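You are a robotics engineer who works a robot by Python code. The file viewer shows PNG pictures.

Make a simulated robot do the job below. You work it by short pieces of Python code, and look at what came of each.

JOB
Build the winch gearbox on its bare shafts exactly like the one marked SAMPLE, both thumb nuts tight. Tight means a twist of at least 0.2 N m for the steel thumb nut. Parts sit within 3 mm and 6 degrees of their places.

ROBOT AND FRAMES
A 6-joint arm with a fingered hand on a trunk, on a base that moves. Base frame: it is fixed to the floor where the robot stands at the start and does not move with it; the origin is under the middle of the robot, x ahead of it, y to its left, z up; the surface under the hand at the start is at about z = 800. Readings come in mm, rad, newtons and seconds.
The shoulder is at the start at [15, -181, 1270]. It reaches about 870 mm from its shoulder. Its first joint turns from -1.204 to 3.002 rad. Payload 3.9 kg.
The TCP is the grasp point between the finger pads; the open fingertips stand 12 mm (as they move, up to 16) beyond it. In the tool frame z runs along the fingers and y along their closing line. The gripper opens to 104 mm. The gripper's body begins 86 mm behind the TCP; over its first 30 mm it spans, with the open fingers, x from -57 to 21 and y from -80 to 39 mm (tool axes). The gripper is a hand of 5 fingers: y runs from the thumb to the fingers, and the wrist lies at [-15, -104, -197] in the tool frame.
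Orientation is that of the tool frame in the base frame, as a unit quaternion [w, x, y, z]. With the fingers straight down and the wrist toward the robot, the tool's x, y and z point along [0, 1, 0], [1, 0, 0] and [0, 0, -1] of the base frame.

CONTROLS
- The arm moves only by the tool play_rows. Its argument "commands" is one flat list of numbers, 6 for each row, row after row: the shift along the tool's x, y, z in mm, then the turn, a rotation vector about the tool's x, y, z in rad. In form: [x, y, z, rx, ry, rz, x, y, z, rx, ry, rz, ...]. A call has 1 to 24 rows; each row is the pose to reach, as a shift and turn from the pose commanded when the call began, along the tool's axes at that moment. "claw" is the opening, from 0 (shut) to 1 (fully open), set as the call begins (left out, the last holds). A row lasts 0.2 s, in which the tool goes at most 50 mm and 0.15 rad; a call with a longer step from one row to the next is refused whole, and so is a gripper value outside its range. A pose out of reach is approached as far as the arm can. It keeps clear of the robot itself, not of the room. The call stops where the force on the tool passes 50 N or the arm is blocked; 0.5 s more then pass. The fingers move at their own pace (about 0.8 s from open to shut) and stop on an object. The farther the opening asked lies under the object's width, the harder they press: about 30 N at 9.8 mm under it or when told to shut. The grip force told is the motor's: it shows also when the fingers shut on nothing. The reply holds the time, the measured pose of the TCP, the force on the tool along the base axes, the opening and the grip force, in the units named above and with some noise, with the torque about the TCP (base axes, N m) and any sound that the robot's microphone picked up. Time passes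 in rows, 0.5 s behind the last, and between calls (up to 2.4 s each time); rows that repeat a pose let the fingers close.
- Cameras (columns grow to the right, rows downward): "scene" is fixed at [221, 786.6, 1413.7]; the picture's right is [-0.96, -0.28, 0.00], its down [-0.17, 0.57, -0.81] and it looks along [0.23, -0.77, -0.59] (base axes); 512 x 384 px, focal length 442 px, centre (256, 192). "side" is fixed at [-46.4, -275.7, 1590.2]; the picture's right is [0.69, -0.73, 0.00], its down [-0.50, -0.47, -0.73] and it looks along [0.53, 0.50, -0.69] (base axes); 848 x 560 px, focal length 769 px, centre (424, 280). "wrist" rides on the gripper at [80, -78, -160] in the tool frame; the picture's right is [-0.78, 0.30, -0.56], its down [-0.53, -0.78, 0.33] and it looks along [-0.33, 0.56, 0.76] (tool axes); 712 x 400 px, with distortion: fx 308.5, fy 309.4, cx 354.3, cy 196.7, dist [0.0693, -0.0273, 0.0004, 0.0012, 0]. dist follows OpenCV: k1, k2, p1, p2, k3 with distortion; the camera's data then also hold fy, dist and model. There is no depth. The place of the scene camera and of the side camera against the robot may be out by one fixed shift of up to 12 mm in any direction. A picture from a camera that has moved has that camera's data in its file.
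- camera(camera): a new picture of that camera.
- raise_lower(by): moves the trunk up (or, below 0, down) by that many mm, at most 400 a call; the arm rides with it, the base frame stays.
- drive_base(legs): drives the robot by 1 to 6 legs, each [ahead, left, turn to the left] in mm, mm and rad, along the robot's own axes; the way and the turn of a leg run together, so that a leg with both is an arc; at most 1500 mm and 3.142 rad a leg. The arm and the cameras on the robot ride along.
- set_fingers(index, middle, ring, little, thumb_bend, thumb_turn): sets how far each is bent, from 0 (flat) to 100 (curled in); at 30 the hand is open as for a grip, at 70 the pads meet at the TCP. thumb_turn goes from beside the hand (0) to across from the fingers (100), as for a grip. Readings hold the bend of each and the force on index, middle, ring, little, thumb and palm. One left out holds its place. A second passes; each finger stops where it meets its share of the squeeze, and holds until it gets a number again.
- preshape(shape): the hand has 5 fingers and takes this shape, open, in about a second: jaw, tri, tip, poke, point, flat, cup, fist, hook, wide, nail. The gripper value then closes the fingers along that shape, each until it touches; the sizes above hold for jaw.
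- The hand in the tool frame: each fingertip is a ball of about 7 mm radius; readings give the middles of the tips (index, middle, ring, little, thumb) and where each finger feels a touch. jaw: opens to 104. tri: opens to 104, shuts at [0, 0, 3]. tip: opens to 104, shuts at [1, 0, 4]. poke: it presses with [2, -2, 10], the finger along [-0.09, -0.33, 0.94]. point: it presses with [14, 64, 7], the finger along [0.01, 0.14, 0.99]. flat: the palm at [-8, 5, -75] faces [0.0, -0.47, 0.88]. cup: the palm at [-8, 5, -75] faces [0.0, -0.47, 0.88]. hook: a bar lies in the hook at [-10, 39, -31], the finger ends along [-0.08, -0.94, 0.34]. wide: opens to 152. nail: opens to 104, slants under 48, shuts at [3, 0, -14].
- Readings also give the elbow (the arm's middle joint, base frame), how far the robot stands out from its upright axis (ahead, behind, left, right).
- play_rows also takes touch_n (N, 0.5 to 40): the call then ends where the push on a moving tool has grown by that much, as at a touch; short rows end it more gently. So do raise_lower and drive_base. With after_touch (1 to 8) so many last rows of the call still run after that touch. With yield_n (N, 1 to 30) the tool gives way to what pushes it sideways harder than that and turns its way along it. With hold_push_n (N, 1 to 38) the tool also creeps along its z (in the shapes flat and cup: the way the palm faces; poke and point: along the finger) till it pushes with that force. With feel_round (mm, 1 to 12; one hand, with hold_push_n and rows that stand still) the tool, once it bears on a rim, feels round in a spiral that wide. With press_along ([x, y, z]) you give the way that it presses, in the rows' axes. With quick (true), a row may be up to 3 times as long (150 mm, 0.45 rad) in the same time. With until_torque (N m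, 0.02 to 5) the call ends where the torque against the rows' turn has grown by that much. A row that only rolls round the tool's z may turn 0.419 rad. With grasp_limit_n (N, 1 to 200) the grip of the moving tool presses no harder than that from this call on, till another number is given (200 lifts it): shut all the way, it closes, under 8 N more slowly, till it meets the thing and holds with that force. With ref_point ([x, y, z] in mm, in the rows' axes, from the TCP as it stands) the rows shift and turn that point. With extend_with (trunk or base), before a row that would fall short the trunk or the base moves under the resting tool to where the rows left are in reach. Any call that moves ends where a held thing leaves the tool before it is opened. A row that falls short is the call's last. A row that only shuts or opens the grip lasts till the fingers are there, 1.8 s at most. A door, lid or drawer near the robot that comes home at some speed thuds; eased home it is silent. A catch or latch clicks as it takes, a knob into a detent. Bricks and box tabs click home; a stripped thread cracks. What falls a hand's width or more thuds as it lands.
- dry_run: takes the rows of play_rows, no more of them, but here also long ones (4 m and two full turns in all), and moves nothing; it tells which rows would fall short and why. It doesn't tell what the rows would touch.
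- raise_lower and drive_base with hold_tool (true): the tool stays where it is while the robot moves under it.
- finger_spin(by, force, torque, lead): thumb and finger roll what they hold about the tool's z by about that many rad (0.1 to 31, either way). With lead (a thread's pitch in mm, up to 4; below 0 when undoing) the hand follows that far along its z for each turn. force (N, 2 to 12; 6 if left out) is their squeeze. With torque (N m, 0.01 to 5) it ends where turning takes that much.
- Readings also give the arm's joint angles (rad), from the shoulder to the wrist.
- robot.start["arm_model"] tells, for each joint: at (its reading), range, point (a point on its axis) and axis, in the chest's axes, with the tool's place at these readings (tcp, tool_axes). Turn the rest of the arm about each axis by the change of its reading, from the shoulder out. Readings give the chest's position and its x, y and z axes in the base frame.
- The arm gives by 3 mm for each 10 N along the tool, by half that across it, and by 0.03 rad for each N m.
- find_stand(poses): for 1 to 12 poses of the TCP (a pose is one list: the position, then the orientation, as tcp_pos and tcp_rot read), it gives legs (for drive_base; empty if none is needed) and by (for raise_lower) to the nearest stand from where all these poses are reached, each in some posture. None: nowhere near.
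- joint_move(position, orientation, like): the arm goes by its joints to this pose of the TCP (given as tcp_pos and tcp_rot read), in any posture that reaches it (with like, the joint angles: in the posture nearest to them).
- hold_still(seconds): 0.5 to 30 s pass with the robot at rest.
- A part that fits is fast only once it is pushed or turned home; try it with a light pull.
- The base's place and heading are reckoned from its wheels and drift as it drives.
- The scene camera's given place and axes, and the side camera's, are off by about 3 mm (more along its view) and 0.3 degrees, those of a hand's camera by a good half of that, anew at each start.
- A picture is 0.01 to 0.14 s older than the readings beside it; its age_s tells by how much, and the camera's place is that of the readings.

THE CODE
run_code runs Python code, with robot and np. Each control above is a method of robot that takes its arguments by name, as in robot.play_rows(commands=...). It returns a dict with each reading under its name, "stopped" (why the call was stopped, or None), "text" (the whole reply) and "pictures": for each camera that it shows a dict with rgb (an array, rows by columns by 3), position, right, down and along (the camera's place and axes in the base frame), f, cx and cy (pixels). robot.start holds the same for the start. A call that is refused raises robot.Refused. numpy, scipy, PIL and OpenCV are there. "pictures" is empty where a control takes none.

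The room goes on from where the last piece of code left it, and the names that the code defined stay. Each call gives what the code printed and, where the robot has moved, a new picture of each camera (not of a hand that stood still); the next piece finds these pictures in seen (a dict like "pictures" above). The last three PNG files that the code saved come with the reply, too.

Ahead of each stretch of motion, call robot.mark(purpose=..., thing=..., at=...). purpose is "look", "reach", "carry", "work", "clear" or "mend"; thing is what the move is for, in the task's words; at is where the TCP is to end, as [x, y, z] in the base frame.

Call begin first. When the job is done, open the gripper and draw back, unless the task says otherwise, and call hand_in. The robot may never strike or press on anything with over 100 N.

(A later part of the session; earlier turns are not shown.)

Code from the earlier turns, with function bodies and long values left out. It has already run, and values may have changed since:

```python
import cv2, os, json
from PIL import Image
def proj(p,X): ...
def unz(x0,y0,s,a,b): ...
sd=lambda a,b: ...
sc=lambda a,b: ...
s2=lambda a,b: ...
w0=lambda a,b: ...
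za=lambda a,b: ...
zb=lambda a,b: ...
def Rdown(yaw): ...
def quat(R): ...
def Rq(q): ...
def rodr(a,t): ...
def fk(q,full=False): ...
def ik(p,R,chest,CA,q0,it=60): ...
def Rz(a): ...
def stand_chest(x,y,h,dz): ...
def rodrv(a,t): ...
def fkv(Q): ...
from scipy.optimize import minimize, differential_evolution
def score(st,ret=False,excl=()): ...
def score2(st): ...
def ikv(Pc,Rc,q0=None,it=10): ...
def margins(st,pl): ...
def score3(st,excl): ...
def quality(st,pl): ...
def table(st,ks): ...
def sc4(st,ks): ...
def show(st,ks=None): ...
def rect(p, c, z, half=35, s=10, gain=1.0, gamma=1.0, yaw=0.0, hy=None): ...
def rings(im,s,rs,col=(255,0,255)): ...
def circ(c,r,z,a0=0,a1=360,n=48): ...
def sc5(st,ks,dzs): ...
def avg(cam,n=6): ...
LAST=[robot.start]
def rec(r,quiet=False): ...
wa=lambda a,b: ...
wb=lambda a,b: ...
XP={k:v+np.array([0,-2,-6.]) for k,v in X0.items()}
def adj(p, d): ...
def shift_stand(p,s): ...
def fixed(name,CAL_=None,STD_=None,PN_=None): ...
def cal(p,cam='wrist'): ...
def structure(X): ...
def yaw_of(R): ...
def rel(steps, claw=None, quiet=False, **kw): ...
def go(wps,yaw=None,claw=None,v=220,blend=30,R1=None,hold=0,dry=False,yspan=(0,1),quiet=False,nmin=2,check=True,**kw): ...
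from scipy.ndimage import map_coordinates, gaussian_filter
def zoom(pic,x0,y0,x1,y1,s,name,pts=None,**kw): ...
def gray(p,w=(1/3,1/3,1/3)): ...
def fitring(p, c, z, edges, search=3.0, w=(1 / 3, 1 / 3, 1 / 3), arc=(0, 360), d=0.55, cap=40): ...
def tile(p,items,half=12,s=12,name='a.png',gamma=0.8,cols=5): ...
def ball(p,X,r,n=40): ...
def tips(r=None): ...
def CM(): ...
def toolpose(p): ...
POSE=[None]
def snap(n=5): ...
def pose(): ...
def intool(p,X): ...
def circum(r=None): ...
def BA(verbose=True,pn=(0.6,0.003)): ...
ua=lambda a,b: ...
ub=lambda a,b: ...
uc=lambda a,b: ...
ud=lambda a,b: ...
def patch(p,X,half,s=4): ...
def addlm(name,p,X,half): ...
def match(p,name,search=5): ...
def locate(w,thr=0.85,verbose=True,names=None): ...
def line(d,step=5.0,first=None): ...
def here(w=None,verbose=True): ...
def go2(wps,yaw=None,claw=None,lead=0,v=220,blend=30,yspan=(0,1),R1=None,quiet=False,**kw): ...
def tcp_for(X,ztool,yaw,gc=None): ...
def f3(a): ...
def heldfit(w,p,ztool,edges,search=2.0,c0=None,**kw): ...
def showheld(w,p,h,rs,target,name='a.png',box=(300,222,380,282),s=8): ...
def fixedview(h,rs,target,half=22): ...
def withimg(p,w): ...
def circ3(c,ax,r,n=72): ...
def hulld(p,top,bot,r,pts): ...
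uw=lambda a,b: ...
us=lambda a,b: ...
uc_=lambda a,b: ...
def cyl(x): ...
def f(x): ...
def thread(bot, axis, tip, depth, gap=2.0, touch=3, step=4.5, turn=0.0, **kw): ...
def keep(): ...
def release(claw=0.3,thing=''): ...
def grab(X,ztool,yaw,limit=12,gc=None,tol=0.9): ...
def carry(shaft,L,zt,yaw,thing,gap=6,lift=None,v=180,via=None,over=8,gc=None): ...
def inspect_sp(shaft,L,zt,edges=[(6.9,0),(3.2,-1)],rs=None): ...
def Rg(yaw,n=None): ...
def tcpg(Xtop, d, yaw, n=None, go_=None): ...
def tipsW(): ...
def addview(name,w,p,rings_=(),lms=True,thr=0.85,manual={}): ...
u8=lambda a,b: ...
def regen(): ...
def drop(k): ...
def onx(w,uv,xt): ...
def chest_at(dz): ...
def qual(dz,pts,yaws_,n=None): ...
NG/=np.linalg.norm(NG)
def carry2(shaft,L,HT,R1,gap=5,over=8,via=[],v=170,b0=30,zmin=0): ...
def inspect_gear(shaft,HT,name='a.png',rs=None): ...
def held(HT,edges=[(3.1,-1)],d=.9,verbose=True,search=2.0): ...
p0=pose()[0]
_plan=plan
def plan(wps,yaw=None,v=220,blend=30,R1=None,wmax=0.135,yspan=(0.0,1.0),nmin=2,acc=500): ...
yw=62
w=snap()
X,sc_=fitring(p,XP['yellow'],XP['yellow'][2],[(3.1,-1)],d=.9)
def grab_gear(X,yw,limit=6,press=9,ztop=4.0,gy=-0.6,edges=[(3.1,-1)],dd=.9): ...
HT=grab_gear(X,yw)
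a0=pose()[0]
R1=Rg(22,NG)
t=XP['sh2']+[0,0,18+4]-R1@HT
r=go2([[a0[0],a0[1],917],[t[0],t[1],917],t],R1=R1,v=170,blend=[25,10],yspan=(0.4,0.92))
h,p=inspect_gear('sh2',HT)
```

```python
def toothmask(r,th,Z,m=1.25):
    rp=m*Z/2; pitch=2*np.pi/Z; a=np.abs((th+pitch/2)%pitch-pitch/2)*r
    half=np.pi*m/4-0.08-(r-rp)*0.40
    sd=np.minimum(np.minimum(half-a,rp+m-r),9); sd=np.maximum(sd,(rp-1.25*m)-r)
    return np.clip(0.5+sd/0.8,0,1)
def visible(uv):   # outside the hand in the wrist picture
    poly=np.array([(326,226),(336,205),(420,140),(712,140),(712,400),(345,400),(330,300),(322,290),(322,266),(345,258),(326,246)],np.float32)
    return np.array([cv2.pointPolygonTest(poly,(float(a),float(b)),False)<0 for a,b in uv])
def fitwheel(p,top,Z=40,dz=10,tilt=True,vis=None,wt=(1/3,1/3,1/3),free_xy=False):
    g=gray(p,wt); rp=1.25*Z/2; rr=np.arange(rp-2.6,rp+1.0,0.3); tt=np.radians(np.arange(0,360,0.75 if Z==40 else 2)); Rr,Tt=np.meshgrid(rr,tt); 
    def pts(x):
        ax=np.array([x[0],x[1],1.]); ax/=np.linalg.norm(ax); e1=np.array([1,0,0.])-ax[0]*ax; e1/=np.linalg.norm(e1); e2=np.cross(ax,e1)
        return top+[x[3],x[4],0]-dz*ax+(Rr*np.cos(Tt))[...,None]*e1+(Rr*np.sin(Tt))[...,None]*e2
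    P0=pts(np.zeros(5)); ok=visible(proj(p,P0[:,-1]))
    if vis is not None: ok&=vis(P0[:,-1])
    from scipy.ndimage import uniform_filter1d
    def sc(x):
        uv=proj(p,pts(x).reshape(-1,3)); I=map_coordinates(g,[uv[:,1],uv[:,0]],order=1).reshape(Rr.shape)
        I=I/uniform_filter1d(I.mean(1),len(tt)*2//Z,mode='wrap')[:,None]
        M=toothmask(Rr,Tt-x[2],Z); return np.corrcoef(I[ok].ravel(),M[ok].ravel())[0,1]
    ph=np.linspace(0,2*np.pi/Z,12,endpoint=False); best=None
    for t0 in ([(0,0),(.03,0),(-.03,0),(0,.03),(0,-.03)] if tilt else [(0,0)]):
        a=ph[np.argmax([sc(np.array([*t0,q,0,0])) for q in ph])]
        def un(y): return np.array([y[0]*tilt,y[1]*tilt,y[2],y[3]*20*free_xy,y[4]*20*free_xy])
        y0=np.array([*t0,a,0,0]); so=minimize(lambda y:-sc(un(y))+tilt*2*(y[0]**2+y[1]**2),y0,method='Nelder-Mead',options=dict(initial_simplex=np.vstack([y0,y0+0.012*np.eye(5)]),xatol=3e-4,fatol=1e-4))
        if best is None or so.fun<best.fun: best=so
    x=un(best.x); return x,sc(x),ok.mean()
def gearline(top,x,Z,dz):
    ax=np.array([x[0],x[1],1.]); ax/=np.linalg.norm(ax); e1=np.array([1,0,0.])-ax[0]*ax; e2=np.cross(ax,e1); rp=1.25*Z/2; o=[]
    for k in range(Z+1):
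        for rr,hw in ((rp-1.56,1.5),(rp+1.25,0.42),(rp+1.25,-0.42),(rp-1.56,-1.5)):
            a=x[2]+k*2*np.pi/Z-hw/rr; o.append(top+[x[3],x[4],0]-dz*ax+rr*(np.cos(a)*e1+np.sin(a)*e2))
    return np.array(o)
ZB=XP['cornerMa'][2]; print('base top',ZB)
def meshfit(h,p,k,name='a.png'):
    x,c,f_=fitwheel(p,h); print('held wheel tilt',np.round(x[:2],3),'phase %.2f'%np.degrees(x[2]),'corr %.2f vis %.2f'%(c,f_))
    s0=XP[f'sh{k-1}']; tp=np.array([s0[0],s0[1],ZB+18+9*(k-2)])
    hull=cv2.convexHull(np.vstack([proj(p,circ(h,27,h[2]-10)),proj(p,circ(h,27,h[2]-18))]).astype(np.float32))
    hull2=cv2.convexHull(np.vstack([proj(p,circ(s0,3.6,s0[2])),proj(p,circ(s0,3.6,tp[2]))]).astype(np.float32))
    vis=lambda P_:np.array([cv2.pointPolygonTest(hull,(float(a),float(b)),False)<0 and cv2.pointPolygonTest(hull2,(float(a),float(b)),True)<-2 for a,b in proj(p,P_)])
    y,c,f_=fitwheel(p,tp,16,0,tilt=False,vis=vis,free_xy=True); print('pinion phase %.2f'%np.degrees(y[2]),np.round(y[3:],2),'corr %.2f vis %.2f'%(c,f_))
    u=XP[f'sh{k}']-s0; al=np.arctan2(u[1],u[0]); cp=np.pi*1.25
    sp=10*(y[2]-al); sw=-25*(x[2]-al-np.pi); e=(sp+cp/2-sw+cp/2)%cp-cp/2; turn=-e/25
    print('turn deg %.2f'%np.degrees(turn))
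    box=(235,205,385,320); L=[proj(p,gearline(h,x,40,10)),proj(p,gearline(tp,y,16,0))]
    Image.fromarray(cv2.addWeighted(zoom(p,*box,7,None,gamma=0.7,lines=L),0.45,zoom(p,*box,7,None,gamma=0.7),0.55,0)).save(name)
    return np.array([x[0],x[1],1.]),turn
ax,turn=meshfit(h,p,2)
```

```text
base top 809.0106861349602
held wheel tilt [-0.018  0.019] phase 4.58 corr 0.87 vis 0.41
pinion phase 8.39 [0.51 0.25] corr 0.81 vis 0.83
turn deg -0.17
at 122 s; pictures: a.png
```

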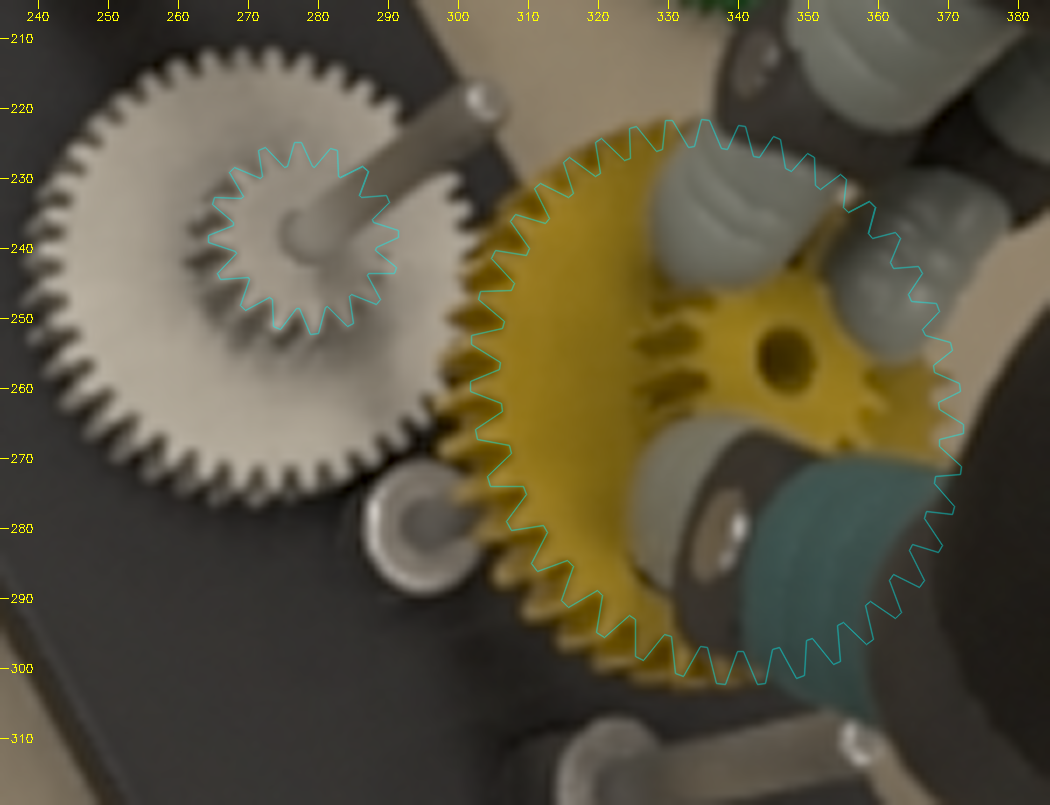

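```python
def where(HT,shaft):
    w=snap(6); p=here(w,verbose=False); a,R=pose(); top=a+R@HT; print('part top',np.round(top,1),'off shaft',np.round(top-XP[shaft],1)[:2],'over base %.1f'%(top[2]-ZB)); return top,p,w
r=thread(h-[0,0,18],[0,0,1],XP['sh2'],60,touch=4.5,step=4,turn=turn); print(r.get('touch'))
top,p,w=where(HT,'sh2')
```

```text
t 126.2 stop: stopped in row 18: the force on the tool changed by as much as was asked; the commanded pose now lies on the row's line, as far along as the tool got tcp [367.4 163.6 840.3] yaw 21.8 tilt [0.027 0.04 ] F [0.4, 1.0, 1.4] w 8.3 gf 5.1 ff [3.4, 4.1, 0.0, 0.1, 5.1, 0.1]
[[6.6, 5.8, 4.2], [-5.2, 8.2, 3.8], None, None, [1.0, -8.8, 2.9]]
part top [369.8 162.9 837.2] off shaft [-0.7 -0.9] over base 28.2
at 126 s; pictures: scene, wrist, side
```

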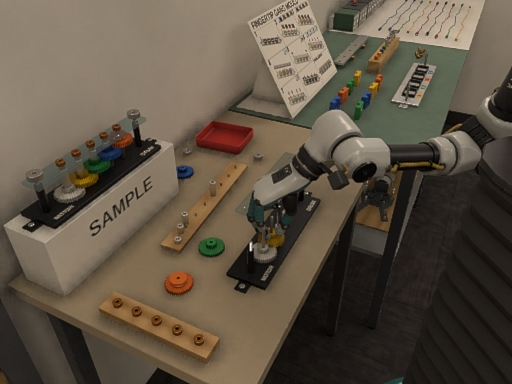

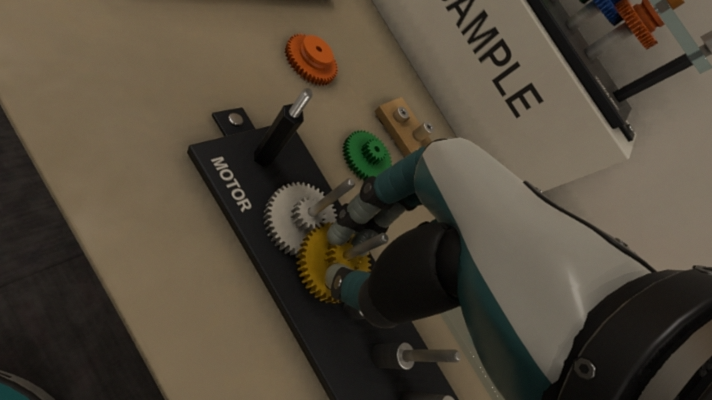

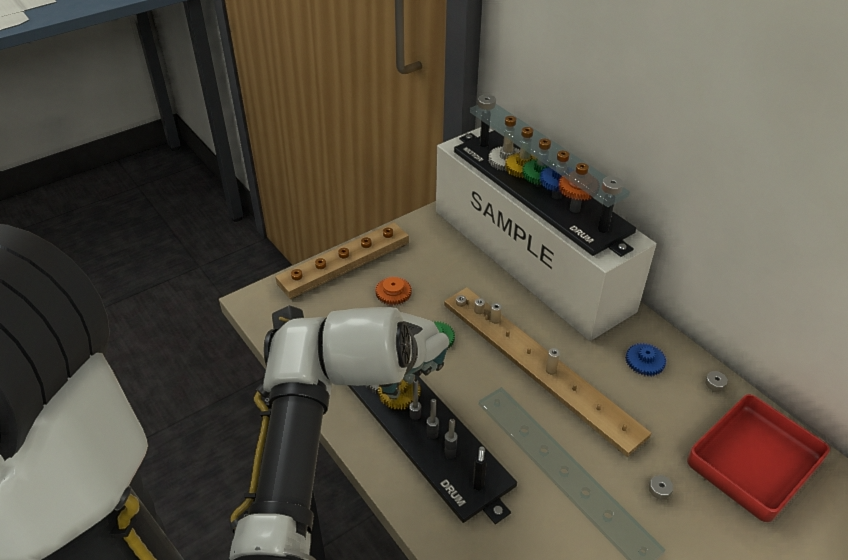

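```python
def reach_gear(k,yw,via=[],zsafe=910,**kw):
    p0=pose()[0]; t=tcpg(XP[k],0,yw,NG)
    robot.mark(purpose='reach',thing=k+' gear',at=f3(t))
    go2([[p0[0],p0[1],zsafe]]+via+[[t[0],t[1],zsafe-15],t+[0,0,16]],R1=Rg(yw,NG),blend=[16]+[40]*len(via)+[30],v=200,yspan=(0.22,0.85),**kw)
    w=snap(); p=here(w); X,sc_=fitring(p,XP[k],XP[k][2],[(3.1,-1)],d=.9); print(np.round(X-XP[k],1),round(sc_),np.round(intool(p,X),1)); return X
release(claw=0.26,thing='yellow gear')
yw=15; X=reach_gear('green',yw)
HT=grab_gear(X,yw); drop('green')
robot.mark(purpose='carry',thing='green gear',at=f3([XP['sh3'][0],XP['sh3'][1],848]))
r=carry2('sh3',18,HT,Rg(yw,NG),gap=5,over=10); print(r.get('touch'))
h,p=inspect_gear('sh3',HT); ax,turn=meshfit(h,p,3,'b.png')
```

```text
t 130.4 stop: None tcp [481.9 205.8 834.6] yaw 15.1 tilt [0.023 0.027] F [-0.5, 0.4, -0.4] w 26.3 gf 0.1 ff [0.0, 0.0, 0.0, 0.0, 0.1, 0.0]
locate 7 rms 0.39 [('screwM', np.float64(0.7))] [ 0.9  1.1 -0.3  4.1 -3.3  1.4]
[-0.2 -0.3  0. ] 28 [-1.4 -2.4 18.1]
before closing [0.44 0.73 5.8 ] [0.0, 0.6, -0.5]
corrected
t 133.8 stop: None tcp [482.3 203.1 820.1] yaw 15.1 tilt [0.023 0.027] F [0.0, -0.4, 2.8] w 10.7 gf 6.0 ff [2.4, 3.9, 0.1, 0.0, 7.9, 0.1]
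[[4.9, 8.9, 3.4], [-4.8, 9.1, 4.0], None, None, [0.6, -10.4, 6.8]] (array([-0.28050481,  0.7503247 ]), np.float64(14.551444291214292))
seated [-1.07  1.64  3.62] [ 0.7 -0.4  0.1] (array([-0.27427504,  1.30165931]), np.float64(14.117770439229501)) [3.1, 4.7, 0.1, 0.0, 12.9, 0.0]
t 137.9 stop: None tcp [361.7 129.4 901.1] yaw 14.9 tilt [0.034 0.027] F [-0.5, 0.0, -0.8] w 10.1 gf 6.2 ff [3.3, 4.0, 0.1, 0.1, 6.1, 0.0]
[[5.0, 8.1, 4.0], [-4.7, 8.9, 4.5], None, None, [0.0, -7.8, 2.5]]
locate 15 rms 0.38 [('cornerMb', np.float64(1.3))] [ 0.1 -0.1  0.7 -1.2  1.2 -1.5]
held [-0.91  1.42  3.62] 26 (array([-0.28553875,  0.30482042]), np.float64(14.907555265995324)) to go [ 0.67  0.17 -5.06]
held wheel tilt [0.006 0.064] phase 6.38 corr 0.86 vis 0.40
pinion phase 1.33 [ 0.47 -0.42] corr 0.79 vis 0.83
turn deg 0.86
at 138 s; pictures: scene, wrist, side, a.png, b.png
```

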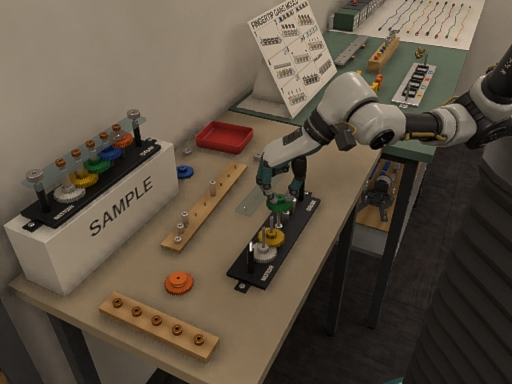

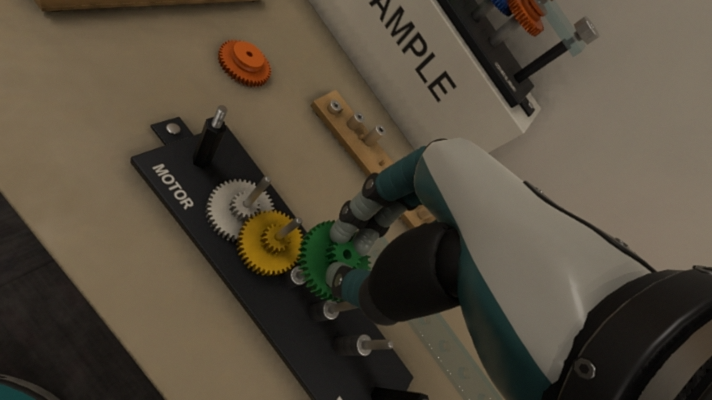

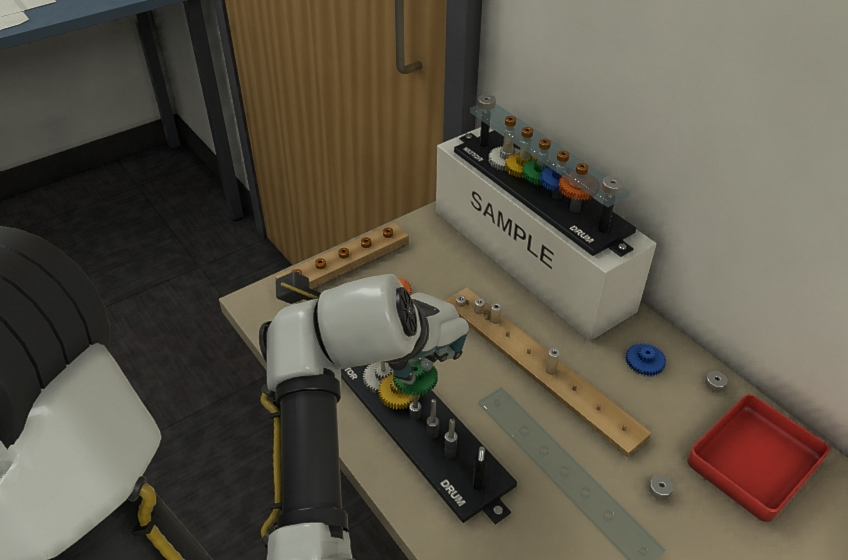

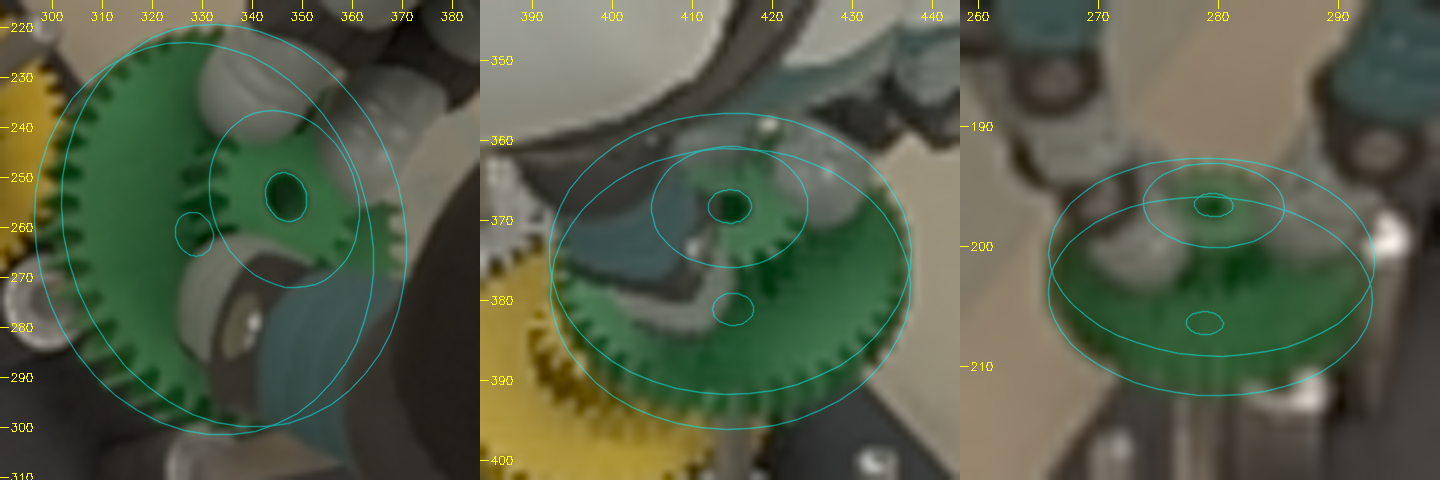

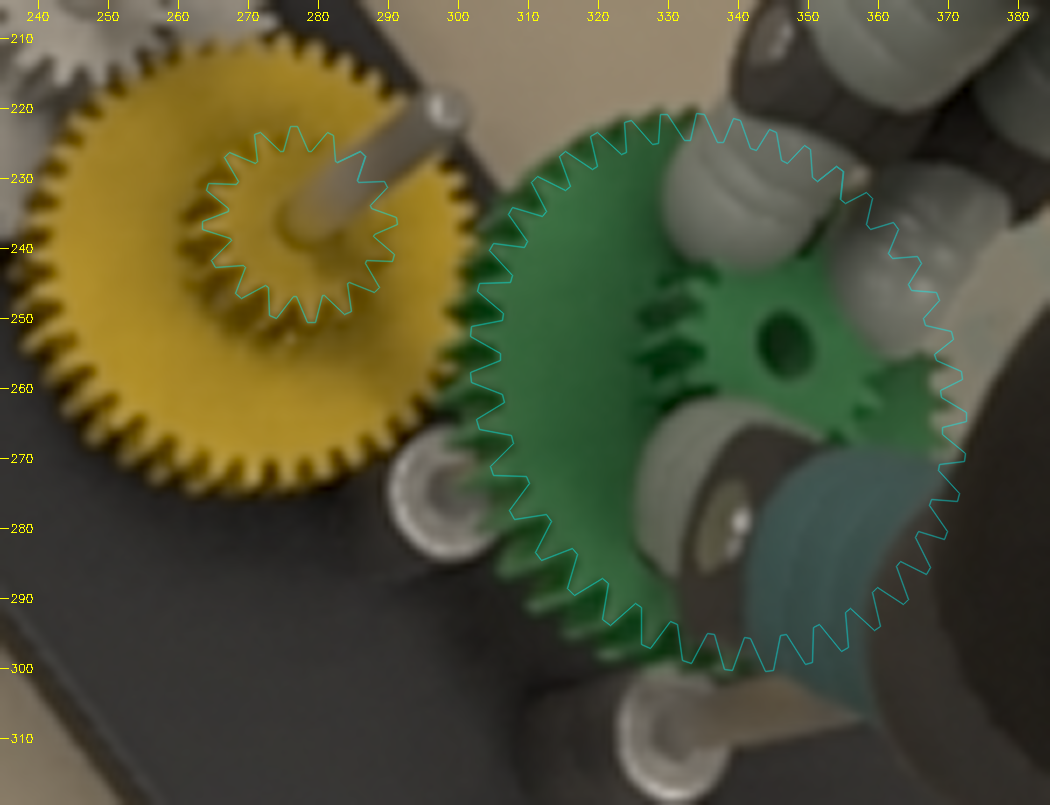

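```python
ax=np.array([0.01,0.052,1]); ax/=np.linalg.norm(ax)
r=thread(h-18*ax,ax,XP['sh3'],51,touch=4.5,step=4,turn=turn); print(r.get('touch'))
top,p,w=where(HT,'sh3')
```

```text
t 139.4 stop: stopped in row 5: the force on the tool changed by as much as was asked; the commanded pose now lies on the row's line, as far along as the tool got tcp [362.7 128.9 896.5] yaw 14.8 tilt [0.048 0.076] F [-0.9, -1.0, -0.6] w 9.5 gf 5.7 ff [2.5, 3.5, 0.0, 0.1, 6.0, 0.0]
[[6.5, 7.2, 3.2], [-5.2, 8.5, 4.3], None, None, [0.0, -7.9, 4.2]]
part top [364.1 129.4 893.5] off shaft [-0.1  0.1] over base 84.5
at 139 s; pictures: scene, wrist, side
```

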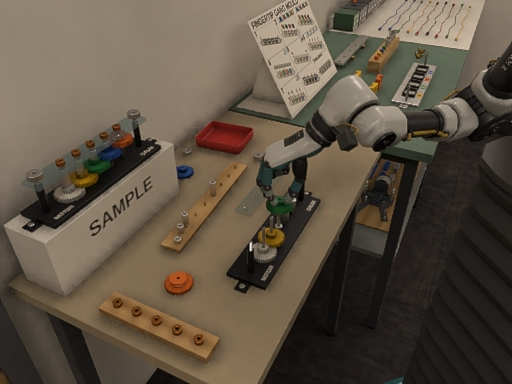

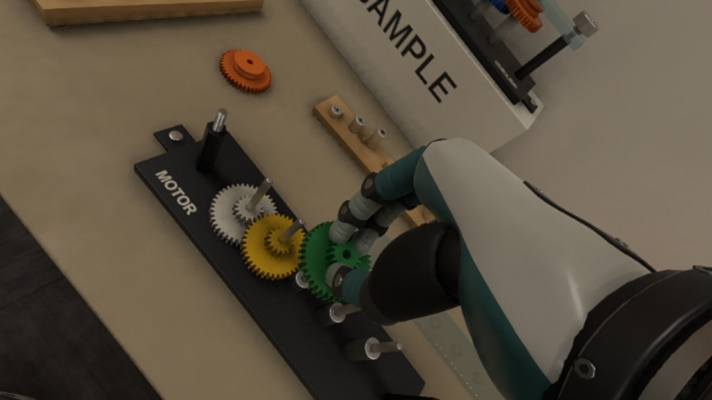

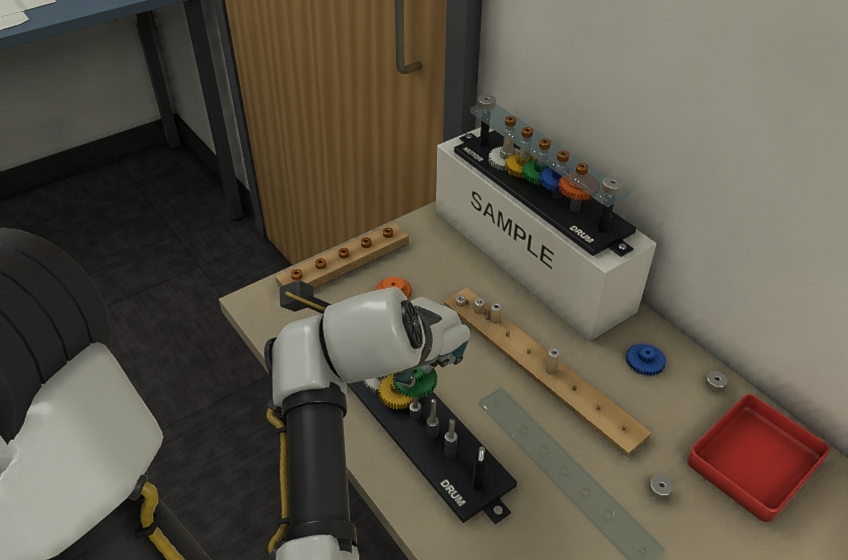

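```python
h,p=inspect_gear('sh3',HT); x,c,f_=fitwheel(p,h); print(np.round(x,3),c)
```

```text
locate 13 rms 0.15 [] [0.2 0.2 0.5 0.6 0.6 1.3]
held [-0.64  1.19  3.62] 23 (array([-0.51397202, -0.33192283]), np.float64(14.277331447084618)) to go [ 0.6  -0.43  0.69]
[-0.018  0.055  0.135 -0.     0.   ] 0.8017223248897056
at 139 s; pictures: a.png
```

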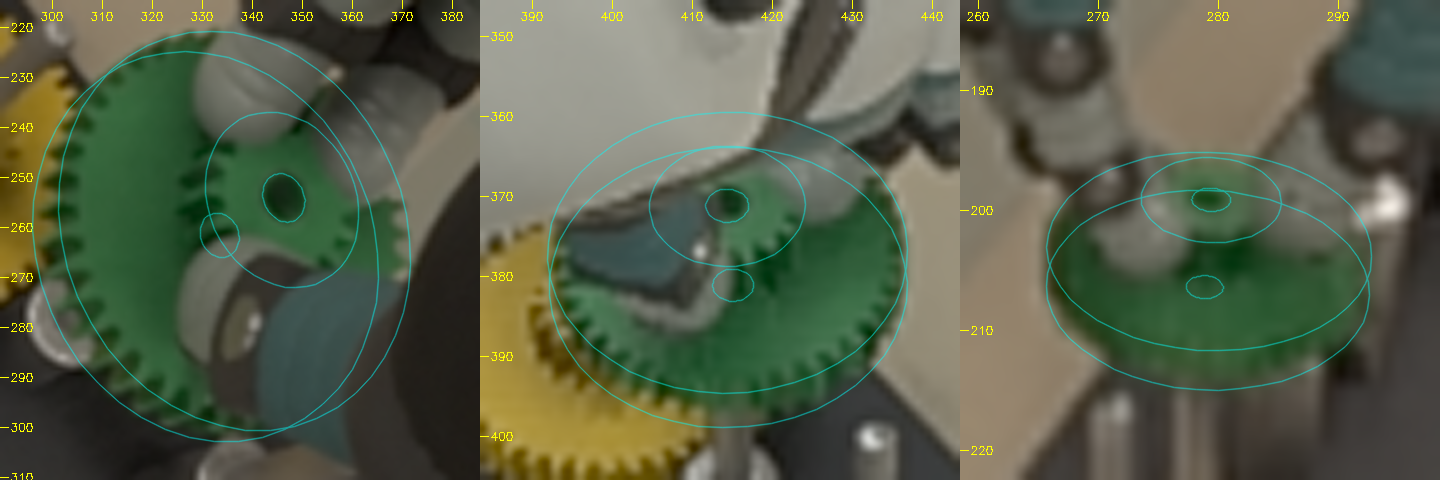

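```python
from scipy.ndimage import uniform_filter1d
def colmask(p,uv,ref,tol=0.09):
    im=p['f32']; c=np.stack([map_coordinates(im[...,k],[uv[:,1],uv[:,0]],order=1) for k in range(3)],1); c/=c.sum(1,keepdims=True)
    return np.linalg.norm(c-ref,axis=1)<tol
def gearpose(p,h,name='a.png'):
    pS=withimg(fixed('S'),avg('side',10)); rr=np.arange(22.4,26.0,0.3); tt=np.radians(np.arange(0,360,0.75)); Rr,Tt=np.meshgrid(rr,tt)
    rayd=(h-p['position']); rayd/=-rayd[2]
    def pts(x,R_=Rr,T_=Tt):
        ax=np.array([x[0],x[1],1.]); ax/=np.linalg.norm(ax); e1=np.array([1,0,0.])-ax[0]*ax; e1/=np.linalg.norm(e1); e2=np.cross(ax,e1)
        return h-rayd*x[3]*30-10*ax+(R_*np.cos(T_))[...,None]*e1+(R_*np.sin(T_))[...,None]*e2
    P0=pts(np.zeros(4)); okW=visible(proj(p,P0[:,-1]))
    uvw=proj(p,P0[okW,0]); im=p['f32']; ref=np.median(np.stack([map_coordinates(im[...,k],[uvw[:,1],uvw[:,0]],order=1) for k in range(3)],1),0); ref/=ref.sum()
    d=pS['position']-h; a0=np.arctan2(d[1],d[0]); okS=np.cos(tt-a0)>0.1
    okS&=uniform_filter1d(colmask(pS,proj(pS,pts(np.zeros(4),np.full(len(tt),22.),tt)),ref,0.12).astype(float),15,mode='wrap')>0.9
    V=[(p,gray(p),okW,1.0),(pS,gray(pS),okS,1.0)]
    def sc(x,rep=False):
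        P_=pts(x).reshape(-1,3); M=toothmask(Rr,Tt-x[2],40); o=[]
        for q,g,ok,wt in V:
            if ok.sum()<30: continue
            uv=proj(q,P_); I=map_coordinates(g,[uv[:,1],uv[:,0]],order=1).reshape(Rr.shape); I=I/uniform_filter1d(I.mean(1),24,mode='wrap')[:,None]
            o.append(np.corrcoef(I[ok].ravel(),M[ok].ravel())[0,1])
        return o if rep else sum(o)
    best=None; ph=np.linspace(0,2*np.pi/40,12,endpoint=False)
    for t0 in [(0,0,0),(0,0,.04),(0,0,-.03),(.04,0,0),(0,.04,0),(-.04,0,0),(0,-.04,0)]:
        a=ph[np.argmax([sc(np.array([t0[0],t0[1],q,t0[2]])) for q in ph])]; y0=np.array([t0[0],t0[1],a,t0[2]])
        so=minimize(lambda y:-sc(y)+2*(y[0]**2+y[1]**2+y[3]**2),y0,method='Nelder-Mead',options=dict(initial_simplex=np.vstack([y0,y0+0.012*np.eye(4)]),xatol=3e-4,fatol=1e-4))
        if best is None or so.fun<best.fun: best=so
    x=best.x; top=h-rayd*x[3]*30; ax=np.array([x[0],x[1],1.]); ax/=np.linalg.norm(ax)
    print('dz %.2f'%(x[3]*30),'tilt',np.round(x[:2],3),'corr',np.round(sc(x,True),2),'vis',okW.mean().round(2),okS.mean().round(2),'in tool',np.round(intool(p,top),2))
    ims=[]
    for q,s_ in ((p,5),(pS,9)):
        c=proj(q,top-10*ax)[0]; hh=225//s_; box=(int(c[0])-hh,int(c[1])-hh,int(c[0])+hh,int(c[1])+hh); L=[proj(q,gearline(top,[x[0],x[1],x[2],0,0],40,10)),proj(q,circ3(top,ax,3.1)),proj(q,circ3(top-18*ax,ax,26.25))]
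        ims.append(cv2.addWeighted(zoom(q,*box,s_,None,gamma=0.6,lines=L),0.4,zoom(q,*box,s_,None,gamma=0.6),0.6,0))
    if name: Image.fromarray(np.hstack(ims)).save(name)
    return top,ax,x[2]
top,ax,ph=gearpose(p,h); print('foot off tip',top-18*ax-XP['sh3'])
```

```text
dz 0.46 tilt [-0.037  0.045] corr [0.78 0.57] vis 0.4 0.45 in tool [-0.41  0.96  3.15]
foot off tip [-0.24415863 -0.24885251 -0.19307866]
at 139 s; pictures: a.png
```

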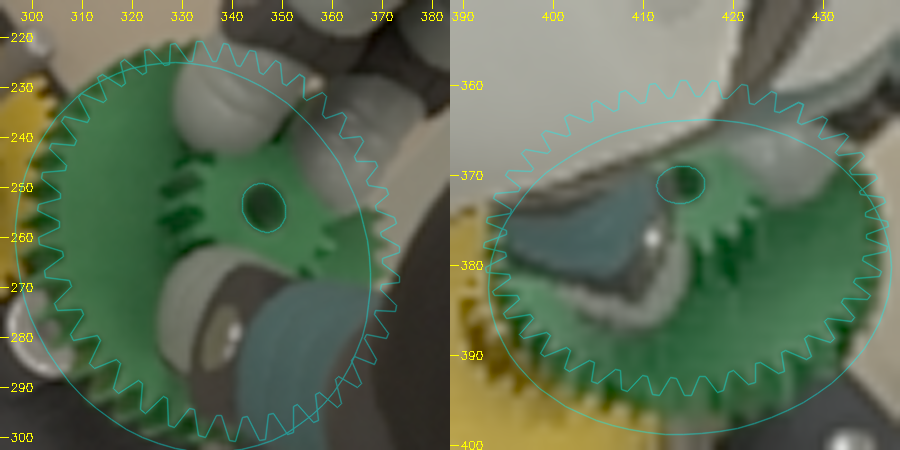

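```python
robot.mark(purpose='work',thing='green gear',at=f3([XP['sh3'][0],XP['sh3'][1],848]))
R=pose()[1]; dn=list(np.array([0,0,-1.])@R)
r=rec(robot.play_rows(commands=[0.]*18,hold_push_n=4,feel_round=2,press_along=[float(a) for a in dn])); print(r['text'][:420]); print(r.get('touch'))
top,p,w=where(HT,'sh3')
```

```text
t 163.6 stop: None tcp [361.8 129.6 848.3] yaw 14.9 tilt [0.047 0.077] F [1.3, -2.0, 0.7] w 8.5 gf 5.6 ff [3.9, 5.8, 0.0, 0.0, 6.0, 0.1]
clock: 163.6
tcp_pos: [361.8, 129.6, 848.3]
tcp_rot: [-0.005, 0.608, 0.793, 0.045]
force: [1.3, -2.0, 0.7]
mean force: [0.03, -1.03, 1.86]
wrist_torque: [-0.05, 0.02, 0.02]
width: 8.5
gripper_force: 5.6
shape: tri
bend: [66.0, 65.0, 100.0, 100.0, 66.0, 100.0]
finger forces: [3.9, 5.8, 0.0, 0.0, 6.0, 0.1]
fingertips: [[7.5, 11.9, 4.5], [-9.3, 13.2, 4.8], [-26.0, -4.2, -66.3], [-36.6, -5.7, -70.9], [0.1, -13.0, 2.7]]
t
[[4.8, 8.7, 3.9], [-5.1, 8.6, 5.4], None, None, [0.7, -7.8, 4.5]]
part top [363.5 129.5 846.7] off shaft [-0.6  0.2] over base 37.7
at 164 s; pictures: scene, wrist, side
```

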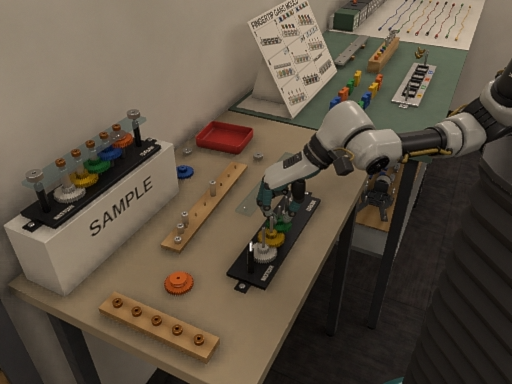

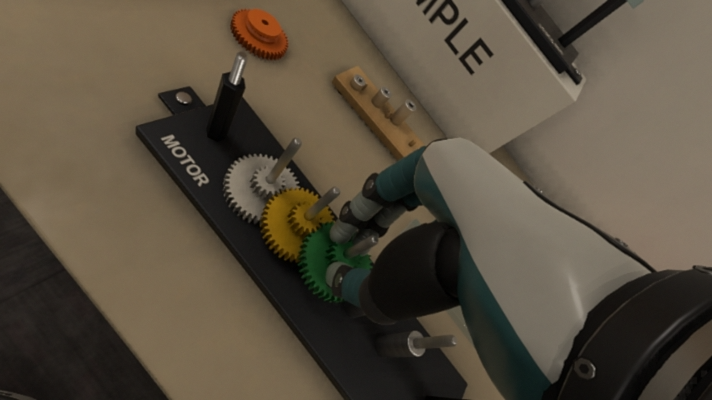

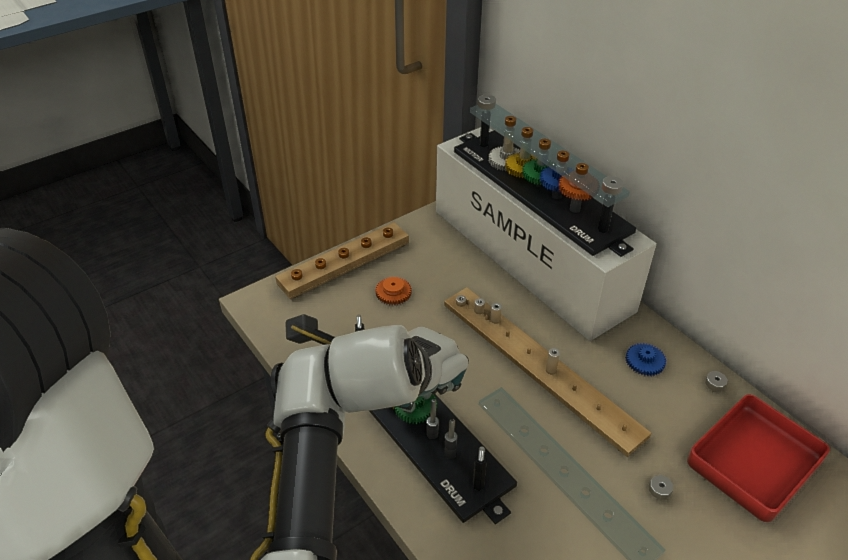

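```python
release(claw=0.26,thing='green gear')
yw=-12; X=reach_gear('blue',yw,via=[[540,-5,905]])
```

```text
t 169.4 stop: None tcp [641.8 -26.9 835.7] yaw -12.0 tilt [0.041 0.013] F [-0.3, 0.3, 0.5] w 26.2 gf 0.1 ff [0.0, 0.1, 0.0, 0.0, 0.0, 0.0]
few landmarks ['blue']
[1.5 0.2 0. ] 29 [-1.2  0.3 18.8]
at 169 s; pictures: scene, wrist, side
```

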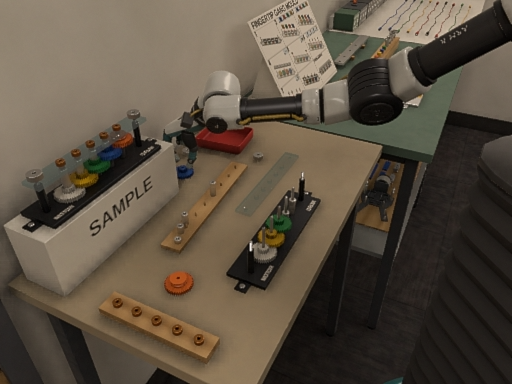

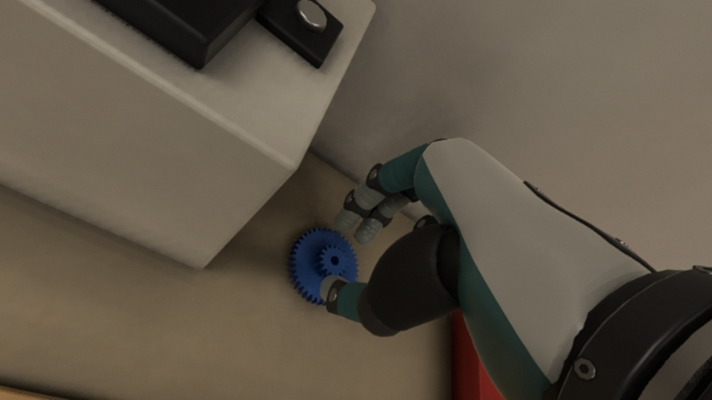

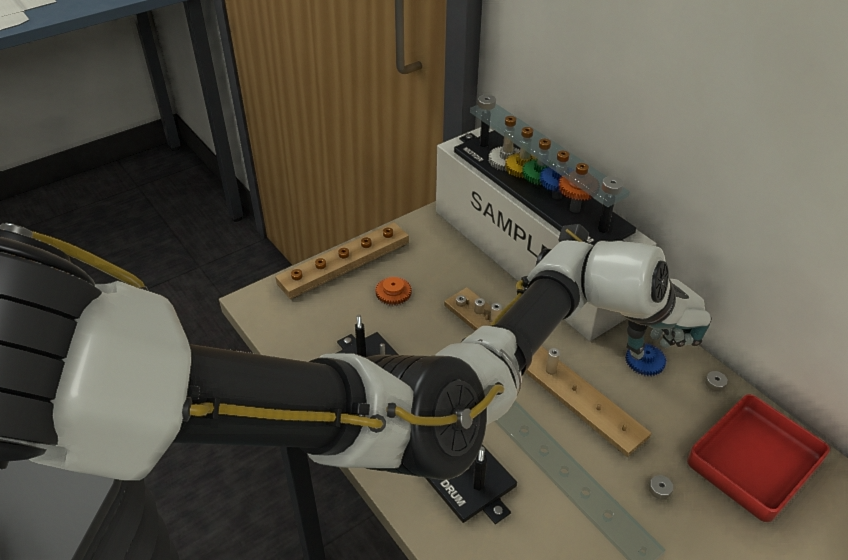

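```python
NG=np.array([-0.02,-0.025,1.]); NG/=np.linalg.norm(NG)
def grab_gear(X,yw,limit=6,press=9,ztop=3.8,gy=-0.6,edges=[(3.1,-1)],dd=.9,rmax=16.5):
    R=Rg(yw,NG); t=np.array(X)-R@np.array([-0.7,gy,ztop])
    go([t],R1=R,v=40,nmin=4,quiet=True,touch_n=4)
    if LAST[0]['stopped']: print('stopped',LAST[0].get('touch'))
    w=snap(); p=here(w,verbose=False); X2,sc_=fitring(p,X,X[2],edges,d=dd); pre=intool(p,X2); print('before closing',np.round(pre,2),LAST[0]['force'],LAST[0]['tcp_pos'][2]-X[2])
    e=(pre-[-0.7,gy,ztop]); e[2]=(e[2]+LAST[0]['tcp_pos'][2]-X[2]-ztop)/2
    if np.linalg.norm(e[:2])>1.6 or abs(e[2])>1.0: rel([R@(e*[1,1,.8])]*2,quiet=True); print('corrected',e)
    rec(robot.play_rows(commands=[0.]*6,claw=0.0,grasp_limit_n=limit)); print(LAST[0].get('touch'),circum())
    if circum()[1]>rmax: raise RuntimeError('not closed')
    if press: rec(robot.play_rows(commands=[0.]*24,hold_push_n=press),True)
    w=snap(); p=here(w,verbose=False); X2,sc_=fitring(p,X2,X[2],edges,d=dd); HT=intool(p,X2); print('seated',np.round(HT,2),np.round(tipsW()-X2,1)[:,2],circum(),LAST[0]['finger forces'])
    x,c,_=fitwheel(p,X2); BIAS[0]=np.array([x[0],x[1],0])@toolpose(p)[1]; print('flat reads as',np.round(x[:2],3),round(c,2))
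    if press: POSE[0]=(POSE[0][0],POSE[0][1]-[0,0,3],POSE[0][2])
    return HT
BIAS=[np.zeros(3)]
HT=grab_gear(X,yw); drop('blue')
robot.mark(purpose='carry',thing='blue gear',at=f3([XP['sh4'][0],XP['sh4'][1],857]))
r=carry2('sh4',18,HT,Rg(yw,NG),gap=5,over=10,via=[[560,-15]]); print(r.get('touch'))
h,p=inspect_gear('sh4',HT); ax,turn=meshfit(h,p,4,'b.png'); ax=ax-pose()[1]@BIAS[0]; print('net tilt',ax)
```

```text
few landmarks ['blue']
before closing [-1.05 -0.96  4.21] [0.5, 0.0, 2.0] 3.2423110305699083
t 171.9 stop: None tcp [643.5 -26.6 820.8] yaw -12.4 tilt [0.031 0.012] F [-0.5, -0.2, 1.7] w 10.9 gf 6.1 ff [3.3, 3.1, 0.0, 0.0, 8.4, 0.0]
[[4.8, 8.0, 4.2], [-4.8, 9.7, 4.1], None, None, [2.3, -10.7, 5.7]] (array([-0.58754886,  0.69862271]), np.float64(14.310689186406542))
few landmarks []
seated [-1.06  1.45  2.78] [-1.1 -1.2 -0.7] (array([-0.13331577,  0.83352652]), np.float64(14.434142193895584)) [3.2, 3.8, 0.0, 0.0, 16.5, 0.0]
flat reads as [0.009 0.01 ] 0.86
t 177.7 stop: None tcp [357.6  94.2 901.1] yaw -11.9 tilt [0.026 0.016] F [0.6, -0.1, -0.2] w 8.4 gf 6.6 ff [3.6, 3.7, 0.0, 0.1, 6.5, 0.0]
[[5.5, 6.8, 3.9], [-4.9, 9.1, 4.6], None, None, [1.4, -7.8, 3.1]]
locate 14 rms 0.21 [] [ 0.9  1.   0.2  1.1 -2.1  1.2]
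held [-0.34  1.25  2.8 ] 26 (array([0.33132384, 1.04385247]), np.float64(13.96502361965952)) to go [-0.62 -0.63 -3.88]
held wheel tilt [0.03  0.055] phase 5.41 corr 0.82 vis 0.40
pinion phase 21.08 [-0.01  0.06] corr 0.81 vis 0.83
turn deg 2.95
net tilt [0.0211621  0.04489223 1.00001047]
at 178 s; pictures: scene, wrist, side, a.png, b.png
```

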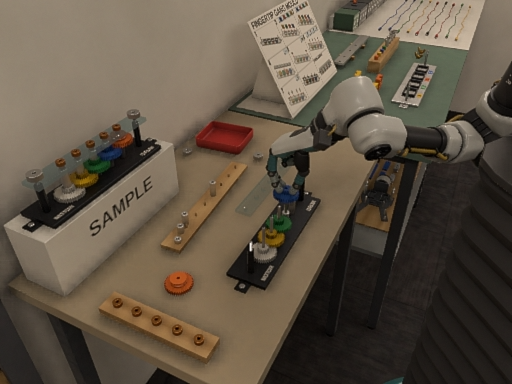

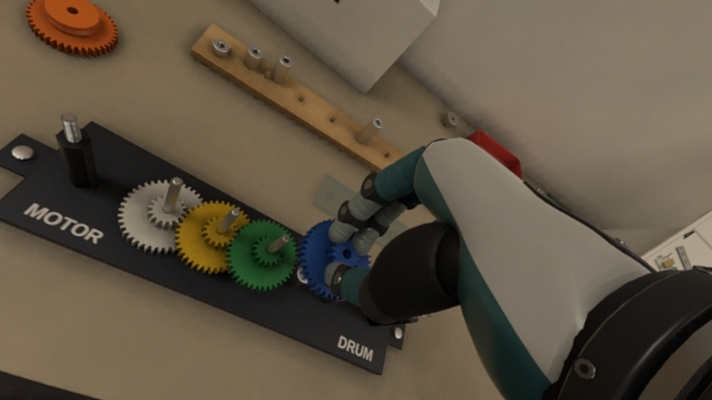

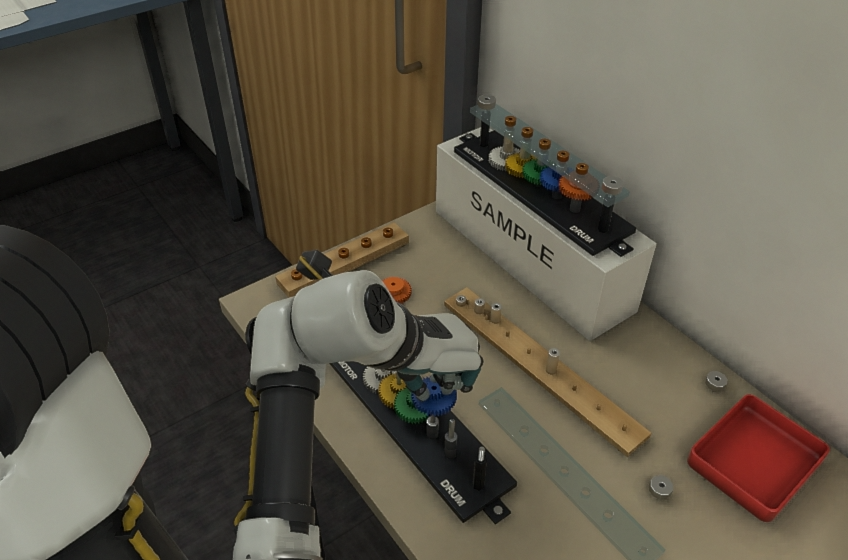

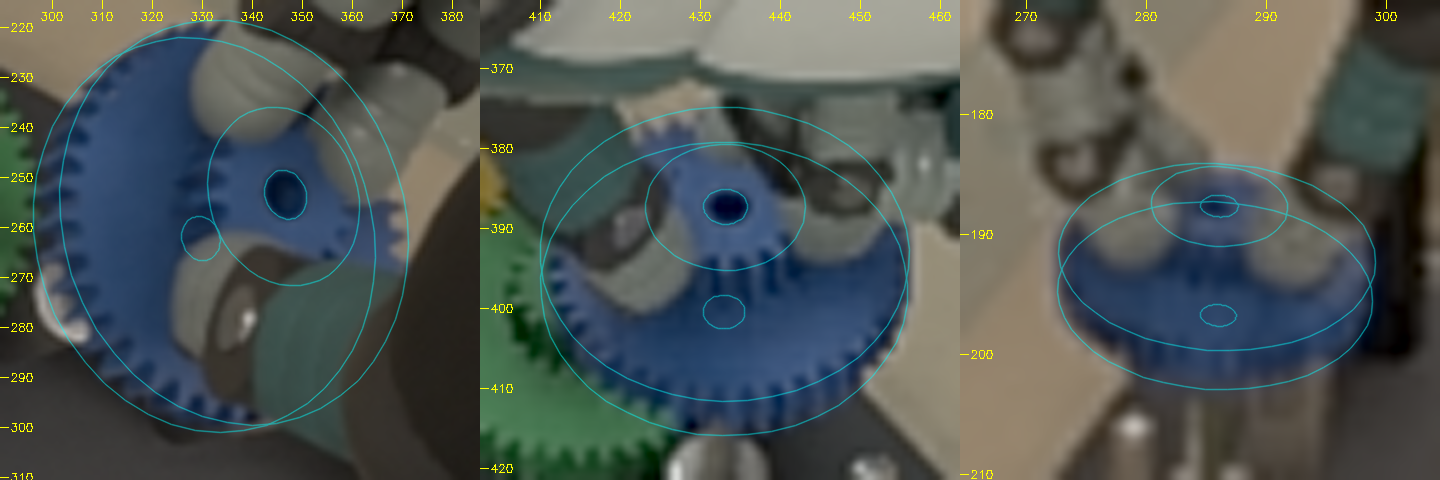

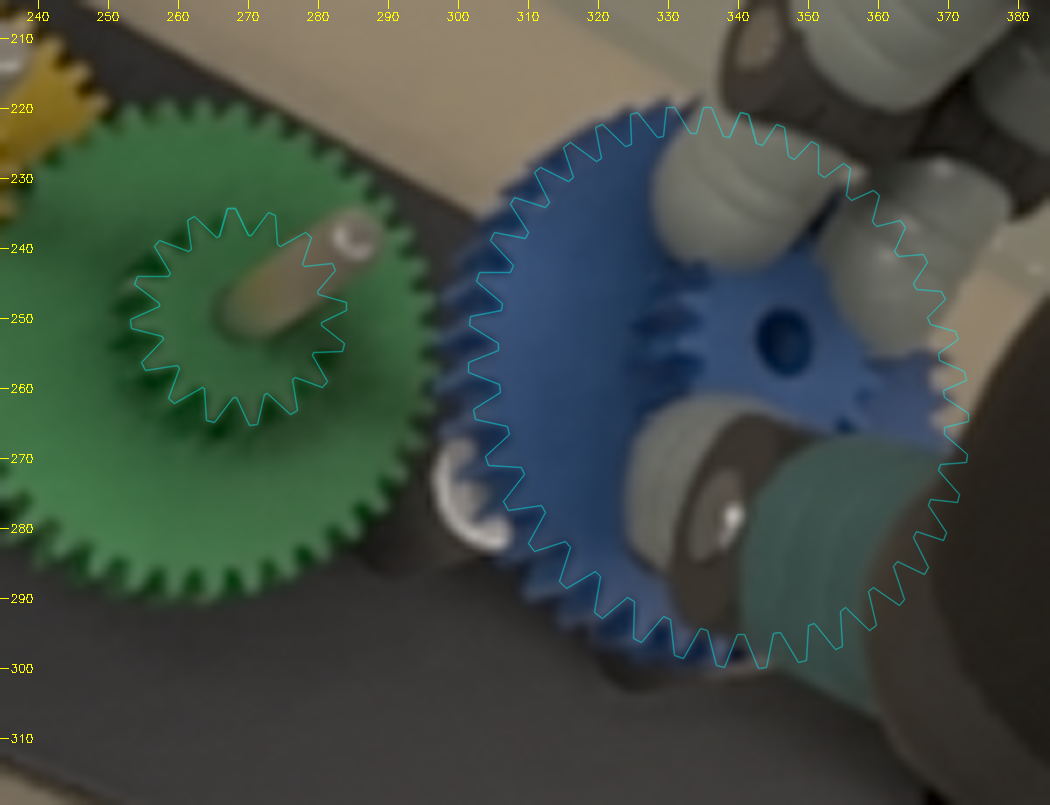

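```python
top,ax2,ph=gearpose(p,h,None)
ax=np.array([0.005,0.015,1]); ax/=np.linalg.norm(ax)
r=thread(h-18*ax,ax,XP['sh4'],42,touch=5.5,step=3.5,turn=turn); print(r.get('touch'))
top,p,w=where(HT,'sh4')
```

```text
dz -0.33 tilt [-0.013  0.054] corr [0.75 0.66] vis 0.4 0.45 in tool [-0.5   1.41  3.13]
t 181.1 stop: None tcp [355.5  95.1 857.4] yaw -9.1 tilt [0.036 0.028] F [1.0, 1.2, 4.4] w 8.1 gf 6.3 ff [4.8, 5.1, 0.1, 0.1, 8.5, 0.1]
[[4.7, 7.3, 4.1], [-4.6, 9.0, 4.3], None, None, [1.6, -10.2, 4.9]]
part top [357.1  94.7 855.1] off shaft [-0.7 -0.1] over base 46.1
at 181 s; pictures: scene, wrist, side
```

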